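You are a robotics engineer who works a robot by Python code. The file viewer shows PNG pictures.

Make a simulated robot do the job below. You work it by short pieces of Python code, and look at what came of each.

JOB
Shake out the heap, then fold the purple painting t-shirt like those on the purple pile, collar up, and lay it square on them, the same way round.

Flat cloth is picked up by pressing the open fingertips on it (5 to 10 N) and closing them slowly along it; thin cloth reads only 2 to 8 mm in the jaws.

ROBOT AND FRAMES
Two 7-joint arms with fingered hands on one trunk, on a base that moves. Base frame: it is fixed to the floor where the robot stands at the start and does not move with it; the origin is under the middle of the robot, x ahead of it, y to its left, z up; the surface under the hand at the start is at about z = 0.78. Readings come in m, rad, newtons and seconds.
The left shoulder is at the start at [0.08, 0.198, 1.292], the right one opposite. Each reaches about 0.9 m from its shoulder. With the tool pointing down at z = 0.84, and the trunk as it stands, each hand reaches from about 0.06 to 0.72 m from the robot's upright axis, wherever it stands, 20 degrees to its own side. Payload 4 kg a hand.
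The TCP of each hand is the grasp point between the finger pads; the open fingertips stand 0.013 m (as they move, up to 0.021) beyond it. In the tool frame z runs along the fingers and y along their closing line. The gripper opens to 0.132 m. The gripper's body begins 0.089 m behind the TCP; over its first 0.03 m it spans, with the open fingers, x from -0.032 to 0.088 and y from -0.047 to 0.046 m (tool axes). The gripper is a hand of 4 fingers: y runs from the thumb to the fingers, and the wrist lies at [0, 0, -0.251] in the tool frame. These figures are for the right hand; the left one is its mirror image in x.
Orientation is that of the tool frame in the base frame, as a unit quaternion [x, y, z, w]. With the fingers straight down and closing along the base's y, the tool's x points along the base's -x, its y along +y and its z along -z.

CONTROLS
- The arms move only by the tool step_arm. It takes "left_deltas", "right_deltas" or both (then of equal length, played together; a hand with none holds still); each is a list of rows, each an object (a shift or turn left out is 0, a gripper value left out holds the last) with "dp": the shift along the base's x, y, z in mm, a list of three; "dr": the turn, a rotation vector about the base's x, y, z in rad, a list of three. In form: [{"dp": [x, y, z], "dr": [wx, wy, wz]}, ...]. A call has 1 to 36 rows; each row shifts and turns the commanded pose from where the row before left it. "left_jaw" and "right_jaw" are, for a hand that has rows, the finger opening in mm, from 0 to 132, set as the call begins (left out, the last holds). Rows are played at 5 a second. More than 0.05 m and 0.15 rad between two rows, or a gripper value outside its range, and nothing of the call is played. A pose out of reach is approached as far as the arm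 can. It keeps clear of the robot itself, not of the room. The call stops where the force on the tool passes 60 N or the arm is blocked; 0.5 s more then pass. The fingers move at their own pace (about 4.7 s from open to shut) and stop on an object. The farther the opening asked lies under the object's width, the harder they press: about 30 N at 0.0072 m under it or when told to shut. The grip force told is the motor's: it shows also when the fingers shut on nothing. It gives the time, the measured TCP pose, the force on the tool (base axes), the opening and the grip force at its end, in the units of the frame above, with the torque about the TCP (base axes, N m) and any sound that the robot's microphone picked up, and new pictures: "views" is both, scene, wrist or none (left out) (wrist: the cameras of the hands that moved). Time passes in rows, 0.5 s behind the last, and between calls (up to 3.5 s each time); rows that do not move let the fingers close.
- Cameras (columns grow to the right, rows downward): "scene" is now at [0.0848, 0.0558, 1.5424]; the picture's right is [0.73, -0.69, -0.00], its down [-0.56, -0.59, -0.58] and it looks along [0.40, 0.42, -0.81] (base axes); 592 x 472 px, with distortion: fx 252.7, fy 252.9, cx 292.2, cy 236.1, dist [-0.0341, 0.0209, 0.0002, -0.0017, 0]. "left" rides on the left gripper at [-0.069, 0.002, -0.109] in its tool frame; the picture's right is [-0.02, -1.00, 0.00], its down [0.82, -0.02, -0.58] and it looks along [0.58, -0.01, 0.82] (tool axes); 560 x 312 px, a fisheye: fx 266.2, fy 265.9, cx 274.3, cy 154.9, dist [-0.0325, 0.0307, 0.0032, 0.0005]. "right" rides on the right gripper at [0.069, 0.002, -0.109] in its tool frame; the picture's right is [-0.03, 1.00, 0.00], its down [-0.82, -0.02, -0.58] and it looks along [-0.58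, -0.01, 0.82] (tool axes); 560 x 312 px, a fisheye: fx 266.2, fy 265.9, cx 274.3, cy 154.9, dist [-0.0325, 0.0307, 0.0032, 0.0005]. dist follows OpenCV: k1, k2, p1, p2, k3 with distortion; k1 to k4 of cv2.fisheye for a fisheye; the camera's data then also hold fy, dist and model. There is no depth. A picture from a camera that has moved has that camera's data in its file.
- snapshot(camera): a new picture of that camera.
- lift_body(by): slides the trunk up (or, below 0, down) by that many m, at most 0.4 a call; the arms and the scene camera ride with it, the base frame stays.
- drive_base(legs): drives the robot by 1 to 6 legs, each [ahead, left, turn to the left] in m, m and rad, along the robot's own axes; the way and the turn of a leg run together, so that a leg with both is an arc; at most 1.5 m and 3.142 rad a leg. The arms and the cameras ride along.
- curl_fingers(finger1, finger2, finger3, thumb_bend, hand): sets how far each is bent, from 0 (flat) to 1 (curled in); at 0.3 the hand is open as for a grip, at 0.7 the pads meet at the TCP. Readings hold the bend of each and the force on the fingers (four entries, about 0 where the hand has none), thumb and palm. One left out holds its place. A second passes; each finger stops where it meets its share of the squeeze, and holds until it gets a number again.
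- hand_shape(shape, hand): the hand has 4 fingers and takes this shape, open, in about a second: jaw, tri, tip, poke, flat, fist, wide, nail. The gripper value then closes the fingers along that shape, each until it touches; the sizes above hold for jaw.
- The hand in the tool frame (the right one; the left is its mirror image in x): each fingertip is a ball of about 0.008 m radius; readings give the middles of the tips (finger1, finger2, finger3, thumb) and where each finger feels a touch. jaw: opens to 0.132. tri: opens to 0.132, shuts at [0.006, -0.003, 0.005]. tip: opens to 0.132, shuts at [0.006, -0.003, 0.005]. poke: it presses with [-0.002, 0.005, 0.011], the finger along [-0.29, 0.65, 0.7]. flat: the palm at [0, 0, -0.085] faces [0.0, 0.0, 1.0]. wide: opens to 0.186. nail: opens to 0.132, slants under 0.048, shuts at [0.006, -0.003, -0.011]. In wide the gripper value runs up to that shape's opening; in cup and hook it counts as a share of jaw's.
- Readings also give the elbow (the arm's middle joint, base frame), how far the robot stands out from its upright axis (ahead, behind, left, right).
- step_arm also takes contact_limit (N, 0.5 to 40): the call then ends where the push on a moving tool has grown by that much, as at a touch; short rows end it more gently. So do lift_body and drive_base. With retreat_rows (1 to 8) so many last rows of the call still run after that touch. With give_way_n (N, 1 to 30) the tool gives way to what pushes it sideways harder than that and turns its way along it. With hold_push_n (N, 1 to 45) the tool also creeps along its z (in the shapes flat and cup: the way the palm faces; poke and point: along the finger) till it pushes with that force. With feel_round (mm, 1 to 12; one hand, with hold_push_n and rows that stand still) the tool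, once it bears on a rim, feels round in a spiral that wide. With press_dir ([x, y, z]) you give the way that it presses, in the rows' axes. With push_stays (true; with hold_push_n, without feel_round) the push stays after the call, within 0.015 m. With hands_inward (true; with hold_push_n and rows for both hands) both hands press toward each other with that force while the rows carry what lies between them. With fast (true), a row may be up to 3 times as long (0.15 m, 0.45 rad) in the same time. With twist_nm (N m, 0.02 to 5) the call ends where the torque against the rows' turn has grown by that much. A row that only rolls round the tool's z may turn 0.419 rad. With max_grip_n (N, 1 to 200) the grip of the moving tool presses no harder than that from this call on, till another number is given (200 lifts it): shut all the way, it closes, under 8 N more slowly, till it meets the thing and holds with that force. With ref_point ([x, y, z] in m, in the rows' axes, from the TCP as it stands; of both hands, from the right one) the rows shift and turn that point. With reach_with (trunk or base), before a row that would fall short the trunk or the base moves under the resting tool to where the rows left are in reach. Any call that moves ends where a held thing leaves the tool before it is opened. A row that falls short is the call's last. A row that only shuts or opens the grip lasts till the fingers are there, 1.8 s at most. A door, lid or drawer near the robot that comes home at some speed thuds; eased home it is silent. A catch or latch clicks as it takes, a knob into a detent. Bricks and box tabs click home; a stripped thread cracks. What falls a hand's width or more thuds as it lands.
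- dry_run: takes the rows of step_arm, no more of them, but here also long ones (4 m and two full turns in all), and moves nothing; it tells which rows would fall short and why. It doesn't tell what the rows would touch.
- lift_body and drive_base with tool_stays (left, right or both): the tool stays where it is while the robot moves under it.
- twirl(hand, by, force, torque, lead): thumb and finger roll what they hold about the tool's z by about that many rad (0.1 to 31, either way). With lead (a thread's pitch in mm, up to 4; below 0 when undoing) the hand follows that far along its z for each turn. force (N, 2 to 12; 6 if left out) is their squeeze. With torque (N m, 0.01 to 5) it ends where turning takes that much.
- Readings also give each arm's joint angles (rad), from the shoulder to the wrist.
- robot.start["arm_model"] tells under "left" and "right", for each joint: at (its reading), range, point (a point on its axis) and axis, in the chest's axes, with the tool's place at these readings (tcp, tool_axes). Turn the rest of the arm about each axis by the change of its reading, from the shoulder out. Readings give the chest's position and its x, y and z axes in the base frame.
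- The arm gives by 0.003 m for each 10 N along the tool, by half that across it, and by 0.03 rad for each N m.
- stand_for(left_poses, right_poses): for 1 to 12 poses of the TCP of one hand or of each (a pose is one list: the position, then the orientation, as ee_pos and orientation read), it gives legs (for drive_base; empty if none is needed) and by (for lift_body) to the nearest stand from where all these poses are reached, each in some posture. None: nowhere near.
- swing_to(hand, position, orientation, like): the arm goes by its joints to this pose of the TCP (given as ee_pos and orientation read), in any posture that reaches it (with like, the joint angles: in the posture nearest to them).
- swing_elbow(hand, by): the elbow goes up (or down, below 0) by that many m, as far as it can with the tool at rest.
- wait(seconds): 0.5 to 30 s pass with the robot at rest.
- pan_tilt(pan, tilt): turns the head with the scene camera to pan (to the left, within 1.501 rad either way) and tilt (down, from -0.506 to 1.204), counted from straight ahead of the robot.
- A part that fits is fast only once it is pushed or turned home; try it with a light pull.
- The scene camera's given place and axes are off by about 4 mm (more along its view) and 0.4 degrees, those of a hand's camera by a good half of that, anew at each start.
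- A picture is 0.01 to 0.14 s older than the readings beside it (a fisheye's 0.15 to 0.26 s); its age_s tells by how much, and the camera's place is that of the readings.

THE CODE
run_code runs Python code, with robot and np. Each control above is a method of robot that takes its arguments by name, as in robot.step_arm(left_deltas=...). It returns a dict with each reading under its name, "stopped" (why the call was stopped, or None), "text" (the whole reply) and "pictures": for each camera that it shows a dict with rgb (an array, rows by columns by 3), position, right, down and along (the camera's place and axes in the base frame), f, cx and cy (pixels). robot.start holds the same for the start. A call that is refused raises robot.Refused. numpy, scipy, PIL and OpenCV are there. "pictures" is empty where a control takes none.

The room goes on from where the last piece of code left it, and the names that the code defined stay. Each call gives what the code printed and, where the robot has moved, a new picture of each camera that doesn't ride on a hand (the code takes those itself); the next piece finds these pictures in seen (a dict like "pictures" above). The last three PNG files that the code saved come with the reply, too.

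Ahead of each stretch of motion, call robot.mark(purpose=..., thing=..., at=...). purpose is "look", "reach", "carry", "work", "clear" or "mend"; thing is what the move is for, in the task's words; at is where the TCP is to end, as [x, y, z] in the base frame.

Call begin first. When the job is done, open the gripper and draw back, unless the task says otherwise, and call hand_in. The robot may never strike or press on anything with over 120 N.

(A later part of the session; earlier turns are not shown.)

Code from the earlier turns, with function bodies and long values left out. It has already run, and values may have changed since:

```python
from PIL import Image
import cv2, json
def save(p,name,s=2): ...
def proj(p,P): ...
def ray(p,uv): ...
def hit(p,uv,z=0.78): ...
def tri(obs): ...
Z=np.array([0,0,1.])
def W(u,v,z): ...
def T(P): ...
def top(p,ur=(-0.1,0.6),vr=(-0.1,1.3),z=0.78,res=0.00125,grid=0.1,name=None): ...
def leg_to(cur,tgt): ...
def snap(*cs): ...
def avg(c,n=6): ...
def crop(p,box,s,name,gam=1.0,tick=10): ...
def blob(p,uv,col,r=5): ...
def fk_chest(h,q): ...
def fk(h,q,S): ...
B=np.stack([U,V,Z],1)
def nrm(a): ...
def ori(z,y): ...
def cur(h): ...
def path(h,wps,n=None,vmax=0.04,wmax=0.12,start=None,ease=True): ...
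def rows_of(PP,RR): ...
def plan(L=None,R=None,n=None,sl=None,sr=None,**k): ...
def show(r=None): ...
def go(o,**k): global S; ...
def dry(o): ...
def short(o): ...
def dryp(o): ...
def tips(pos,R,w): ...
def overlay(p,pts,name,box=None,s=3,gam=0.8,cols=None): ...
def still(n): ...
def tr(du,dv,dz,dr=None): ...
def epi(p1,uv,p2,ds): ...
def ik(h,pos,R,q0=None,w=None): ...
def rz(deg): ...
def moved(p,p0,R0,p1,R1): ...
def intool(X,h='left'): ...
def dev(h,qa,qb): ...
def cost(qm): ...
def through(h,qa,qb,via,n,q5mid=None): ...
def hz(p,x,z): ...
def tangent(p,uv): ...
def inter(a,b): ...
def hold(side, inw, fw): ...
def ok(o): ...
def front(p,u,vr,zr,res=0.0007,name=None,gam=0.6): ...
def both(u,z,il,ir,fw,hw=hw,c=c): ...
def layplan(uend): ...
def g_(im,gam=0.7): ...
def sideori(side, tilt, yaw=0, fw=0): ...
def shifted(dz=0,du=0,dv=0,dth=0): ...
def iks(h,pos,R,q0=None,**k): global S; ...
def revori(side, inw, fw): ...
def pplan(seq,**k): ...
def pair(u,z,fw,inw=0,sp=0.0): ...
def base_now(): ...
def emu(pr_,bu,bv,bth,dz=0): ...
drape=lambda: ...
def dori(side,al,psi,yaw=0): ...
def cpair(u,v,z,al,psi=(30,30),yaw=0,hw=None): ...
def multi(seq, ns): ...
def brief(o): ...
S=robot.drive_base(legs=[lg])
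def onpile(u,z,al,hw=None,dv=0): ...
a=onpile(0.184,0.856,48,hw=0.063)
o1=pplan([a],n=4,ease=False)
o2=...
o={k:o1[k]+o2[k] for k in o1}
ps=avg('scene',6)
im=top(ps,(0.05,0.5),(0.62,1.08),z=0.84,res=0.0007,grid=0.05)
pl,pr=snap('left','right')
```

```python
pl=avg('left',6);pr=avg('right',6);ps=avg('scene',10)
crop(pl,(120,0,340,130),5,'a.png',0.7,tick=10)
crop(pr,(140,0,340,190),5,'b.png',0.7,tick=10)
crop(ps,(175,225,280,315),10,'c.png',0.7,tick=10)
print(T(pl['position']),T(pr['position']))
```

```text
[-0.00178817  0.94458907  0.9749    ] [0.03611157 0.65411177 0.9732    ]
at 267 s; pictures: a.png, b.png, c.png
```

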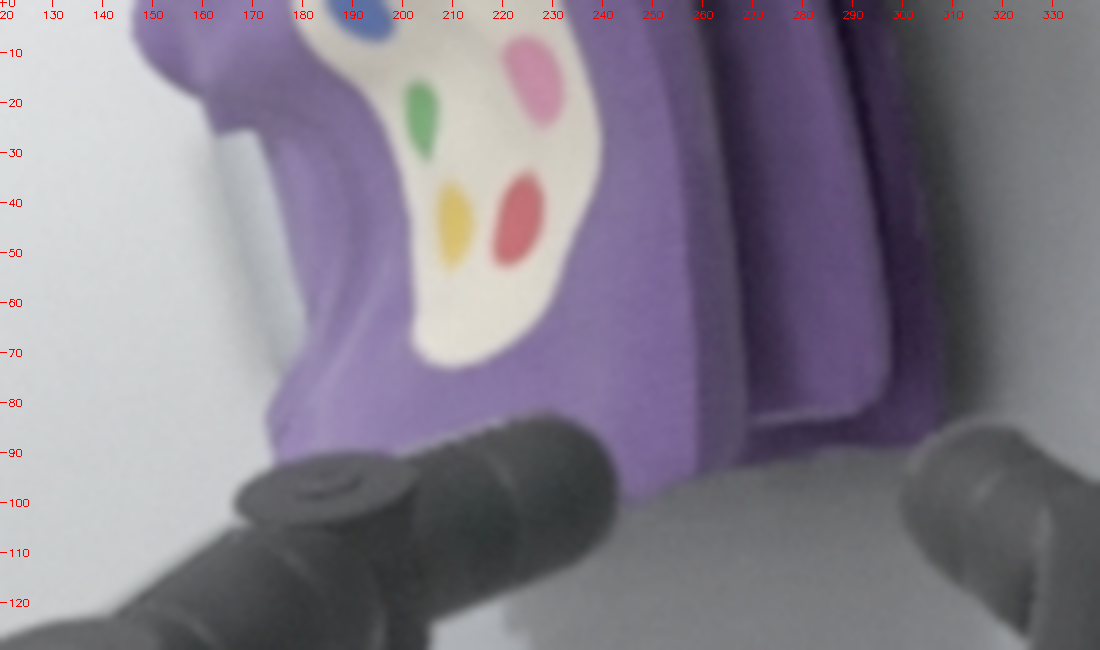

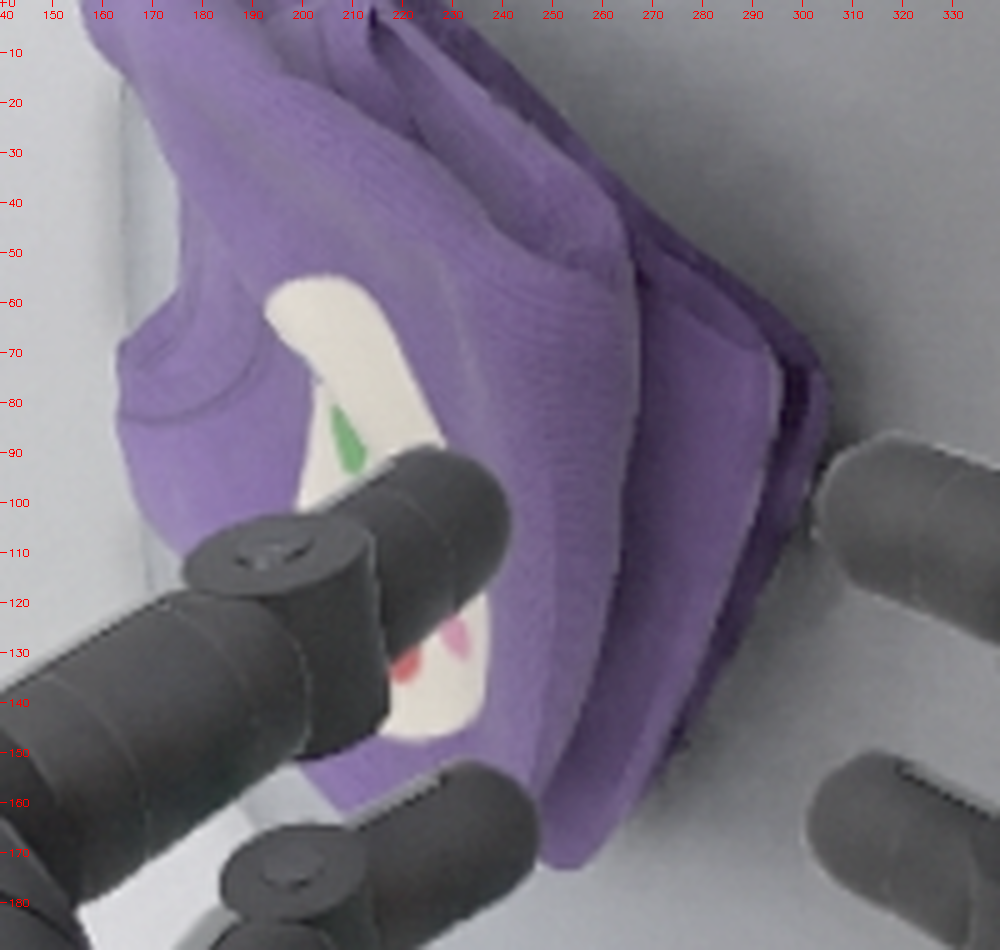

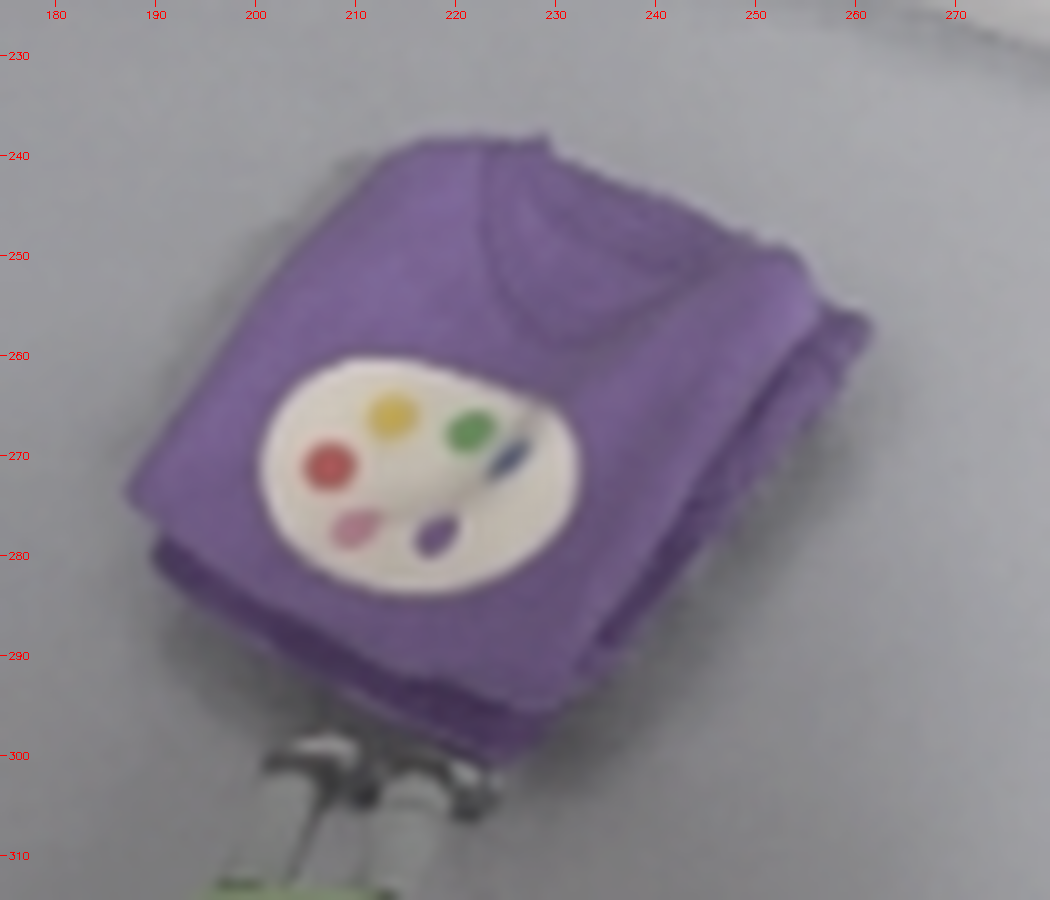

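```python
D={'green':[(pl,(203.7,23)),(ps,(221.5,267.6)),(pr,(209,88))],'yellow':[(pl,(210,44)),(ps,(213.8,266.2))],'red':[(pl,(223,43)),(ps,(207.5,271.1))],'pink':[(pl,(226,16)),(ps,(210,277.3)),(pr,(230,126))],'blue':[(pl,(191,1)),(ps,(225.3,270.3))],
'palette right':[(pr,(205,54.5)),(ps,(232.3,271))],'pal left':[(pl,(209,73)),(ps,(200.6,271))],
'near right':[(pr,(264,48)),(ps,(229.5,295))],'near left':[(pr,(250,171)),(ps,(187,273.5))],
'pile NR':[(pr,(295,72)),(ps,(227,298))],'collarL':[(pr,(163,69)),(ps,(229,238)),(pl,(178,73))],'collarR':[(pl,(162,26)),(ps,(249,248))]}
for k,v in D.items():
    X,e=tri(v);print(k,T(X).round(3),e)
# rectified views
def rect(p,look,up,f=500,w=900,h=700):
    zc=look-p['position'];zc/=np.linalg.norm(zc);xc=np.cross(zc,up);xc/=np.linalg.norm(xc);yc=np.cross(zc,xc)
    X,Y=np.meshgrid((np.arange(w)-w/2)/f,(np.arange(h)-h/2)/f)
    G=p['position']+X[...,None]*xc+Y[...,None]*yc+zc
    m=proj(p,G).astype(np.float32)
    return cv2.remap(p['rgb'],m[...,0],m[...,1],cv2.INTER_CUBIC)
Image.fromarray(np.vstack([g_(rect(pl,W(0.26,0.85,0.83),Z,1100,1000,550)),g_(rect(pr,W(0.26,0.85,0.83),Z,1100,1000,550))])).save('a.png')
```

```text
green [0.256 0.851 0.836] [array([-1.1,  2.6]), array([-0.5,  1. ]), array([-0.9, -2.5])]
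yellow [0.251 0.878 0.839] [array([-1.2,  2.1]), array([0.3, 0.6])]
red [0.224 0.887 0.839] [array([-1.5,  2.3]), array([0.3, 0.7])]
pink [0.203 0.866 0.84 ] [array([-0.9,  2.2]), array([-0.9,  1.2]), array([-1.7, -3.4])]
blue [0.249 0.824 0.848] [array([-1.5,  2.3]), array([0.3, 0.8])]
palette right [0.262 0.807 0.84 ] [array([ 0.1, -1.7]), array([-0.5, -0. ])]
pal left [0.213 0.907 0.862] [array([ 3.6, -7.1]), array([-1. , -1.7])]
near right [0.181 0.765 0.83 ] [array([-0.4,  3.8]), array([1. , 0.1])]
near left [0.198 0.984 0.794] [array([-1.3, -2.4]), array([-1. ,  0.6])]
pile NR [0.179 0.793 0.784] [array([-0.2, -3.4]), array([-1. ,  0.1])]
collarL [0.375 0.886 0.847] [array([ 1.5, -3.2]), array([0.4, 2.5]), array([-5.3,  7.8])]
collarR [0.376 0.797 0.841] [array([-0.6,  1. ]), array([0.2, 0.4])]
at 267 s; pictures: a.png
```

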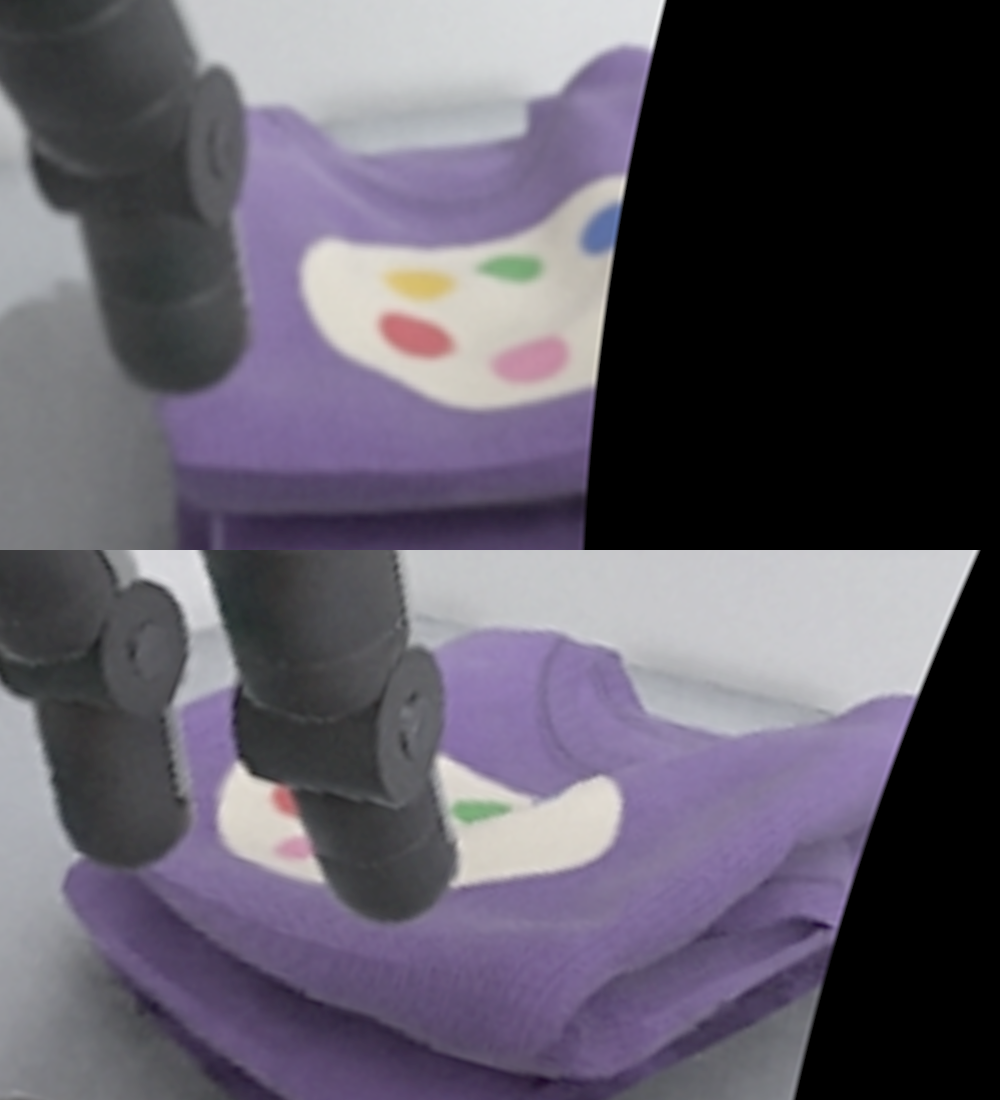

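```python
def along_u(p,uv,u):
    d=ray(p,uv)[0];c=T(p['position']);dd=B.T@d;t=(u-c[0])/dd[0];return (c+dd*t).round(3)
for u in (0.30,0.33,0.36): print(u,'humpR',along_u(pl,(146.5,5),u),'humpL',along_u(pl,(173,84),u),'humpL from R',along_u(pr,(163,83),u),'humpR from R',along_u(pr,(156,3),u))
pile=np.array([(0.172,0.939),(0.356,0.935),(0.373,0.894),(0.370,0.790),(0.346,0.754),(0.159,0.772)])
res=0.0006;ur=(0.1,0.45);vr=(0.68,1.02)
im=g_(top(ps,ur,vr,z=0.838,res=res,grid=0.05))
pts=np.array([[(vr[1]-v)/res,(ur[1]-u-0.005)/res] for u,v in pile]).astype(np.int32)
cv2.polylines(im,[pts],True,(0,255,0),1)
Image.fromarray(im).save('a.png')
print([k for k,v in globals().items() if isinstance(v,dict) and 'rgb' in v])
```

```text
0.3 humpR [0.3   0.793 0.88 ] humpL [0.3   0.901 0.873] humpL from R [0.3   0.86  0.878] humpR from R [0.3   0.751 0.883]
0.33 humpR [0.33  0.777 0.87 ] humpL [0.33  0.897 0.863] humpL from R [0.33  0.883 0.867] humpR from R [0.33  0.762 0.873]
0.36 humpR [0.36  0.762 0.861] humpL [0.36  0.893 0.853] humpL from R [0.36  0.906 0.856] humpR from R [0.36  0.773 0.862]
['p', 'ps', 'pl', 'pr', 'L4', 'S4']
at 267 s; pictures: a.png
```

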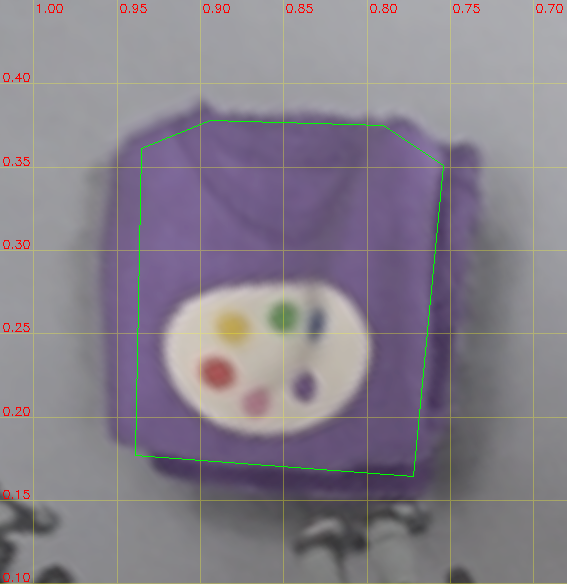

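```python
cands=[((0.075,0.99,0.99),48,24,(0.06,0.62,0.99),48,24),((0.09,1.0,0.99),40,15,(0.06,0.62,0.99),40,24),((0.09,1.0,0.99),35,5,(0.06,0.62,0.99),35,30)]
oo=[]
for L_,al,p1,R_,ar,p2 in cands:
    o=plan(L=[(np.array(L_),dori(1,al,p1,-3.5))],R=[(np.array(R_),dori(-1,ar,p2,-3.5))],vmax=0.015)
    print(len(o['left_deltas']),ok(o));oo.append(o)
```

```text
14 True
right hand would fall short: row 11 (row 11: the arm would meet the other arm; short by 0.008 m and 0.0 rad; another posture of the arm reaches the last pose; with reach_with the robot looks for a place from which the rows are in reach)
left fingertips at the last pose, as now bent (base frame): [[0.198, 1.001, 1.0], [0.197, 1.037, 1.0], [0.165, 1.037, 0.973], [0.166, 1.0, 0.973]]
right fingertips
14 False
14 True
at 267 s; pictures: scene
```

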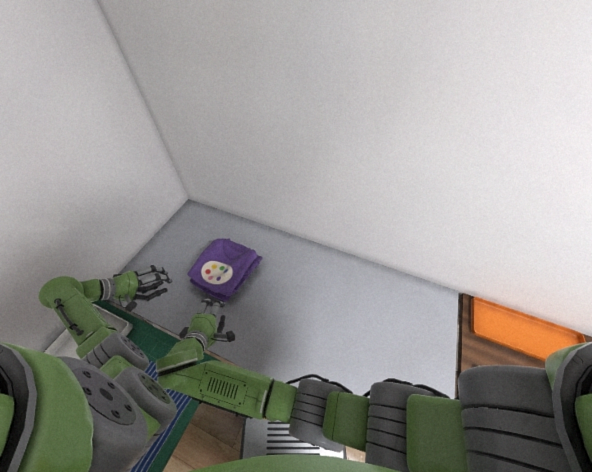

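```python
o=plan(L=[(np.array((0.075,0.99,0.99)),dori(1,48,24,-3.5))],R=[(np.array((0.07,0.56,0.98)),dori(-1,48,24,-3.5))],vmax=0.02)
print(len(o['left_deltas']))
if ok(o):
    robot.mark(purpose='clear',thing='folded purple t-shirt on the pile',at=[float(x) for x in W(0.07,0.56,0.98)])
    go(o,left_jaw=90,right_jaw=90)
ps=avg('scene',8)
im=g_(top(ps,ur,vr,z=0.838,res=res,grid=0.05))
cv2.polylines(im,[pts],True,(0,255,0),1)
Image.fromarray(im).save('a.png')
save(ps,'b.png',2)
pl,pr=snap('left','right')
Image.fromarray(np.vstack([g_(pl['rgb'],0.7),g_(pr['rgb'],0.7)])).resize((1120,1248)).save('c.png')
```

```text
13
t 270.0 stopped None
left [0.0744 0.9905 0.99  ] z [ 0.66 -0.34 -0.67] y [ 0.6  -0.31  0.74] F [-1.3  0.6  0.8] w 0.0886 gf 0.1 ff [0.0, 0.0, 0.1, 0.0, 0.0, 0.0] 
   q [0.99, 0.185, 0.745, 0.726, 1.703, -2.353, -0.84] elb [-0.14  0.77  1.17]
right [0.0702 0.561  0.9801] z [ 0.7   0.25 -0.67] y [-0.63 -0.24 -0.74] F [ 1.2  1.  -1.6] w 0.0869 gf 0.1 ff [0.1, 0.0, 0.1, 0.1, 0.0, 0.0] 
   q [-1.471, -0.342, 0.365, 1.887, -0.08, -2.201, -1.082] elb [-0.01  0.21  1.08]
  > left joints allow a turn about the tool's z of: [2.269, -4.189]
  > right joints allow a turn about the tool's z of: [4.014, -1.92]
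  > stops so far: 1
at 270 s; pictures: scene, a.png, b.png, c.png
```

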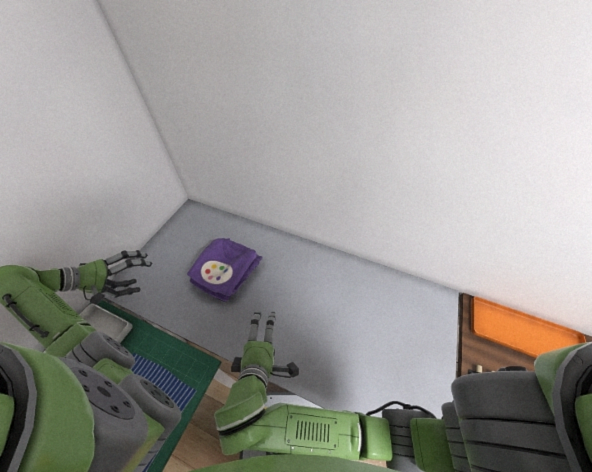

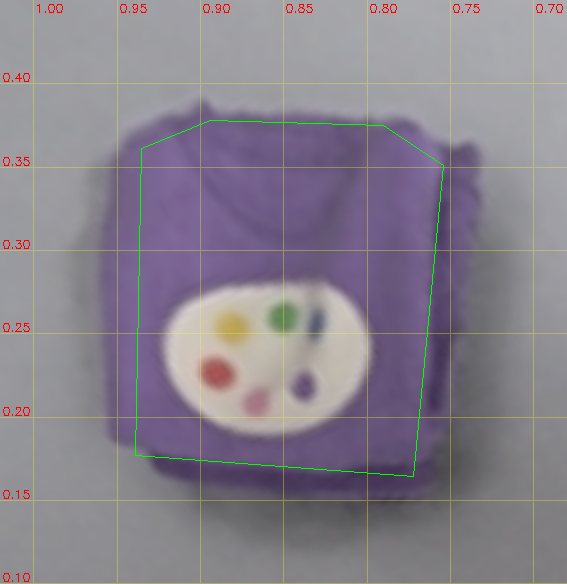

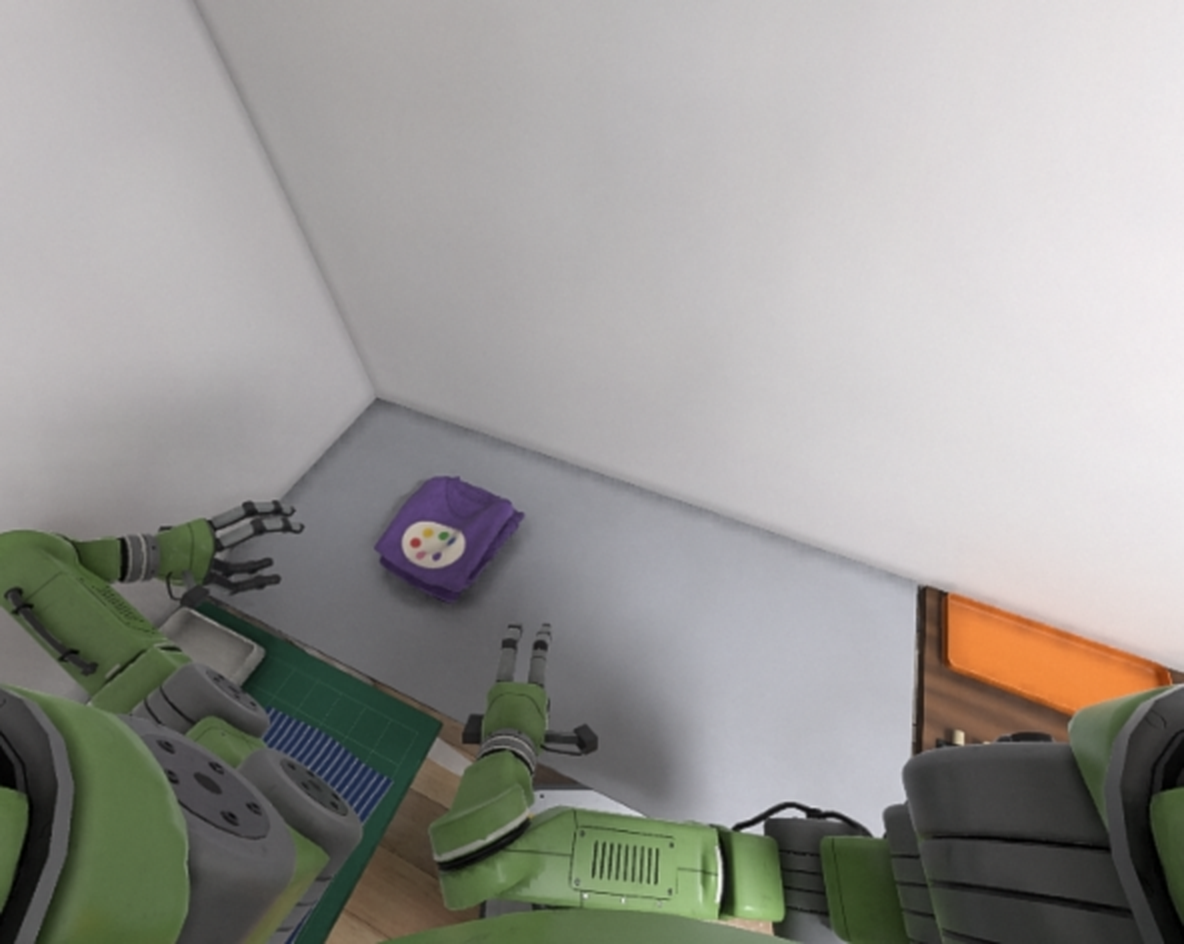

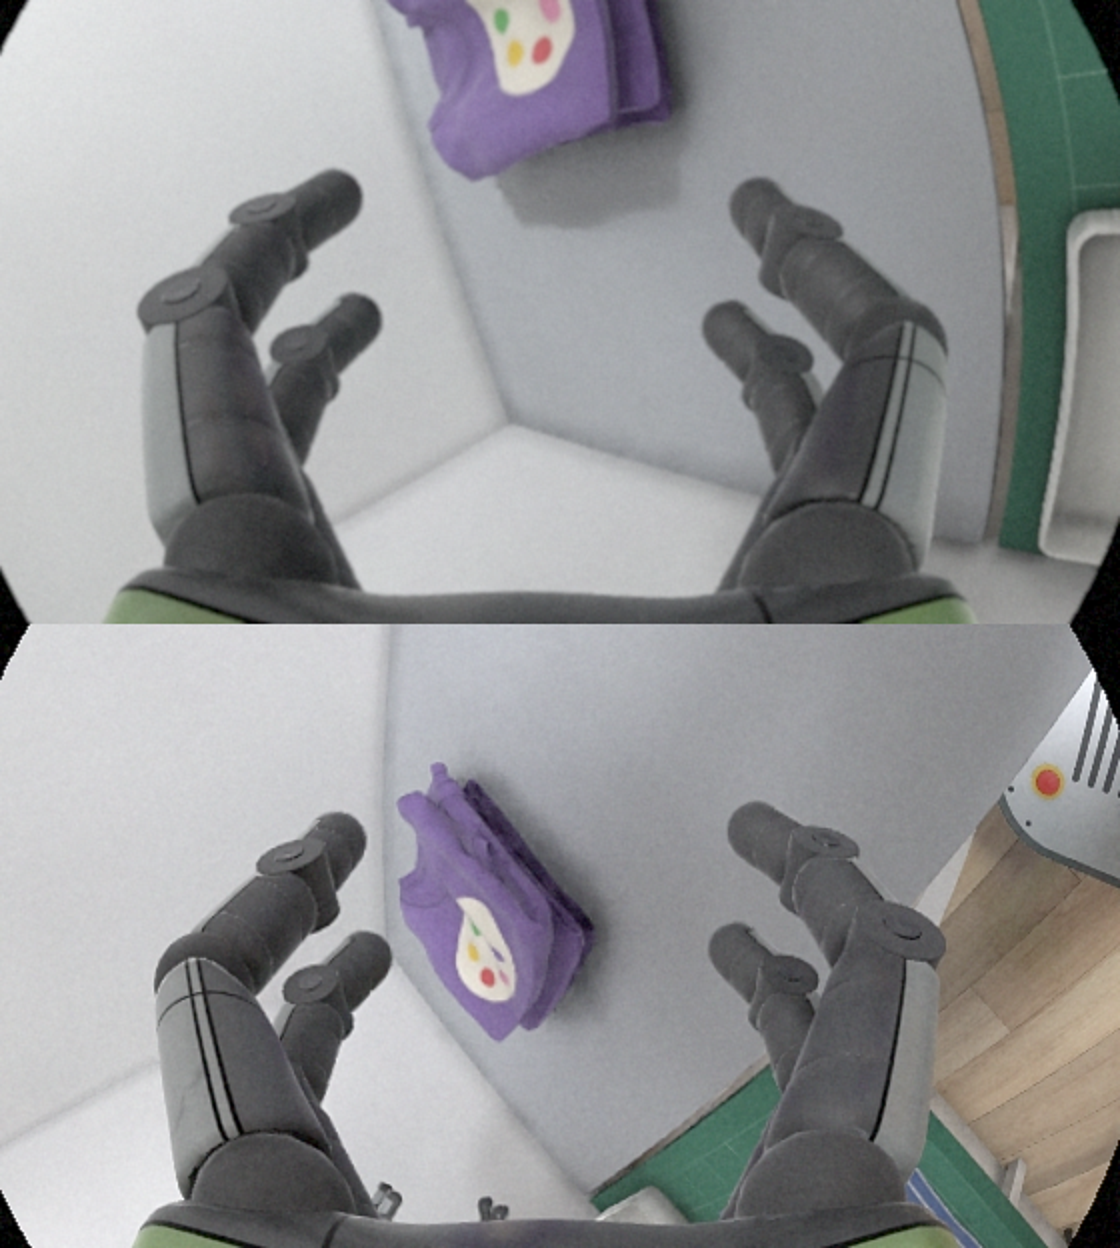

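```python
pr=avg('right',6);pl=avg('left',6)
Image.fromarray(np.vstack([g_(rect(pl,W(0.26,0.85,0.83),Z,1300,1000,550)),g_(rect(pr,W(0.26,0.85,0.83),Z,1500,1000,550))])).save('a.png')
```

```text
at 270 s; pictures: a.png
```

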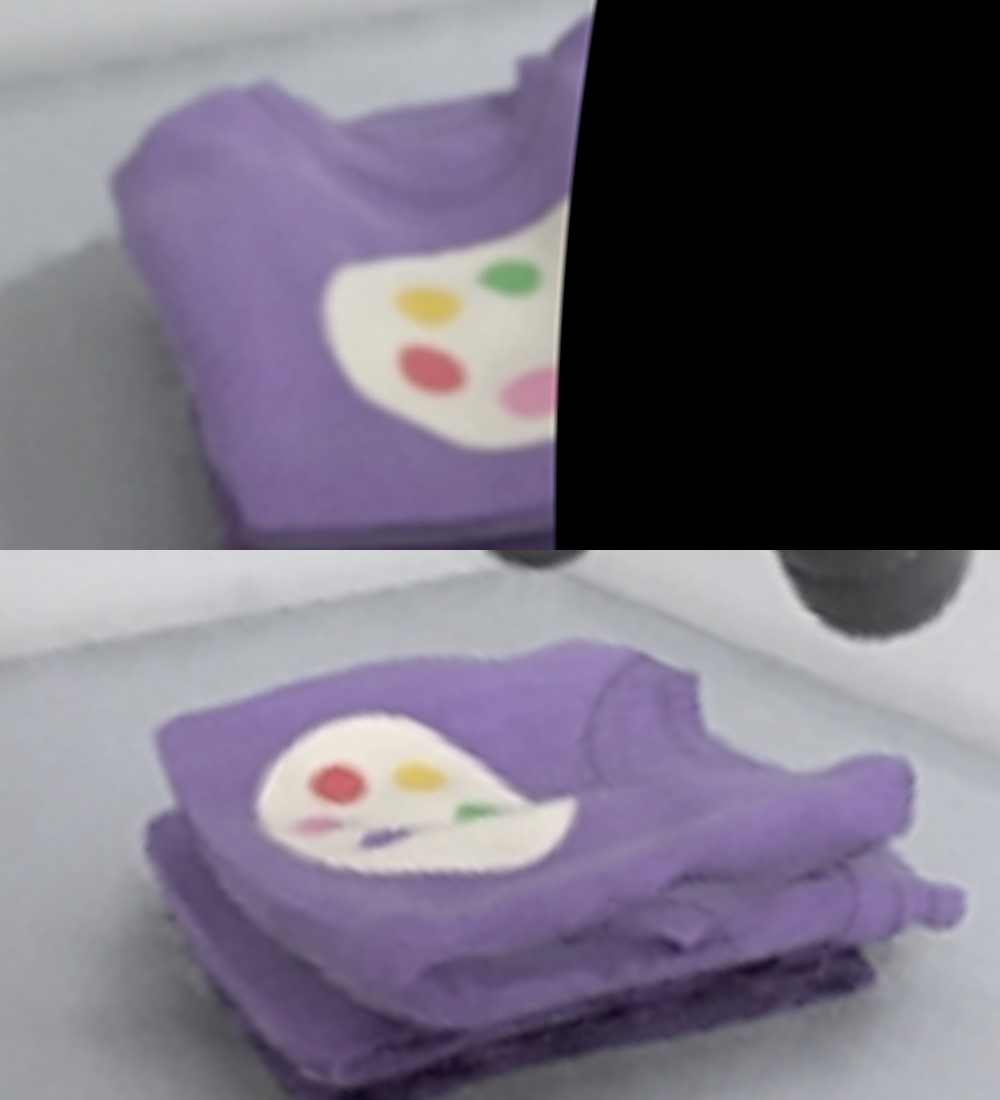

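Request:
hand_in()

```text
Handed in.
```

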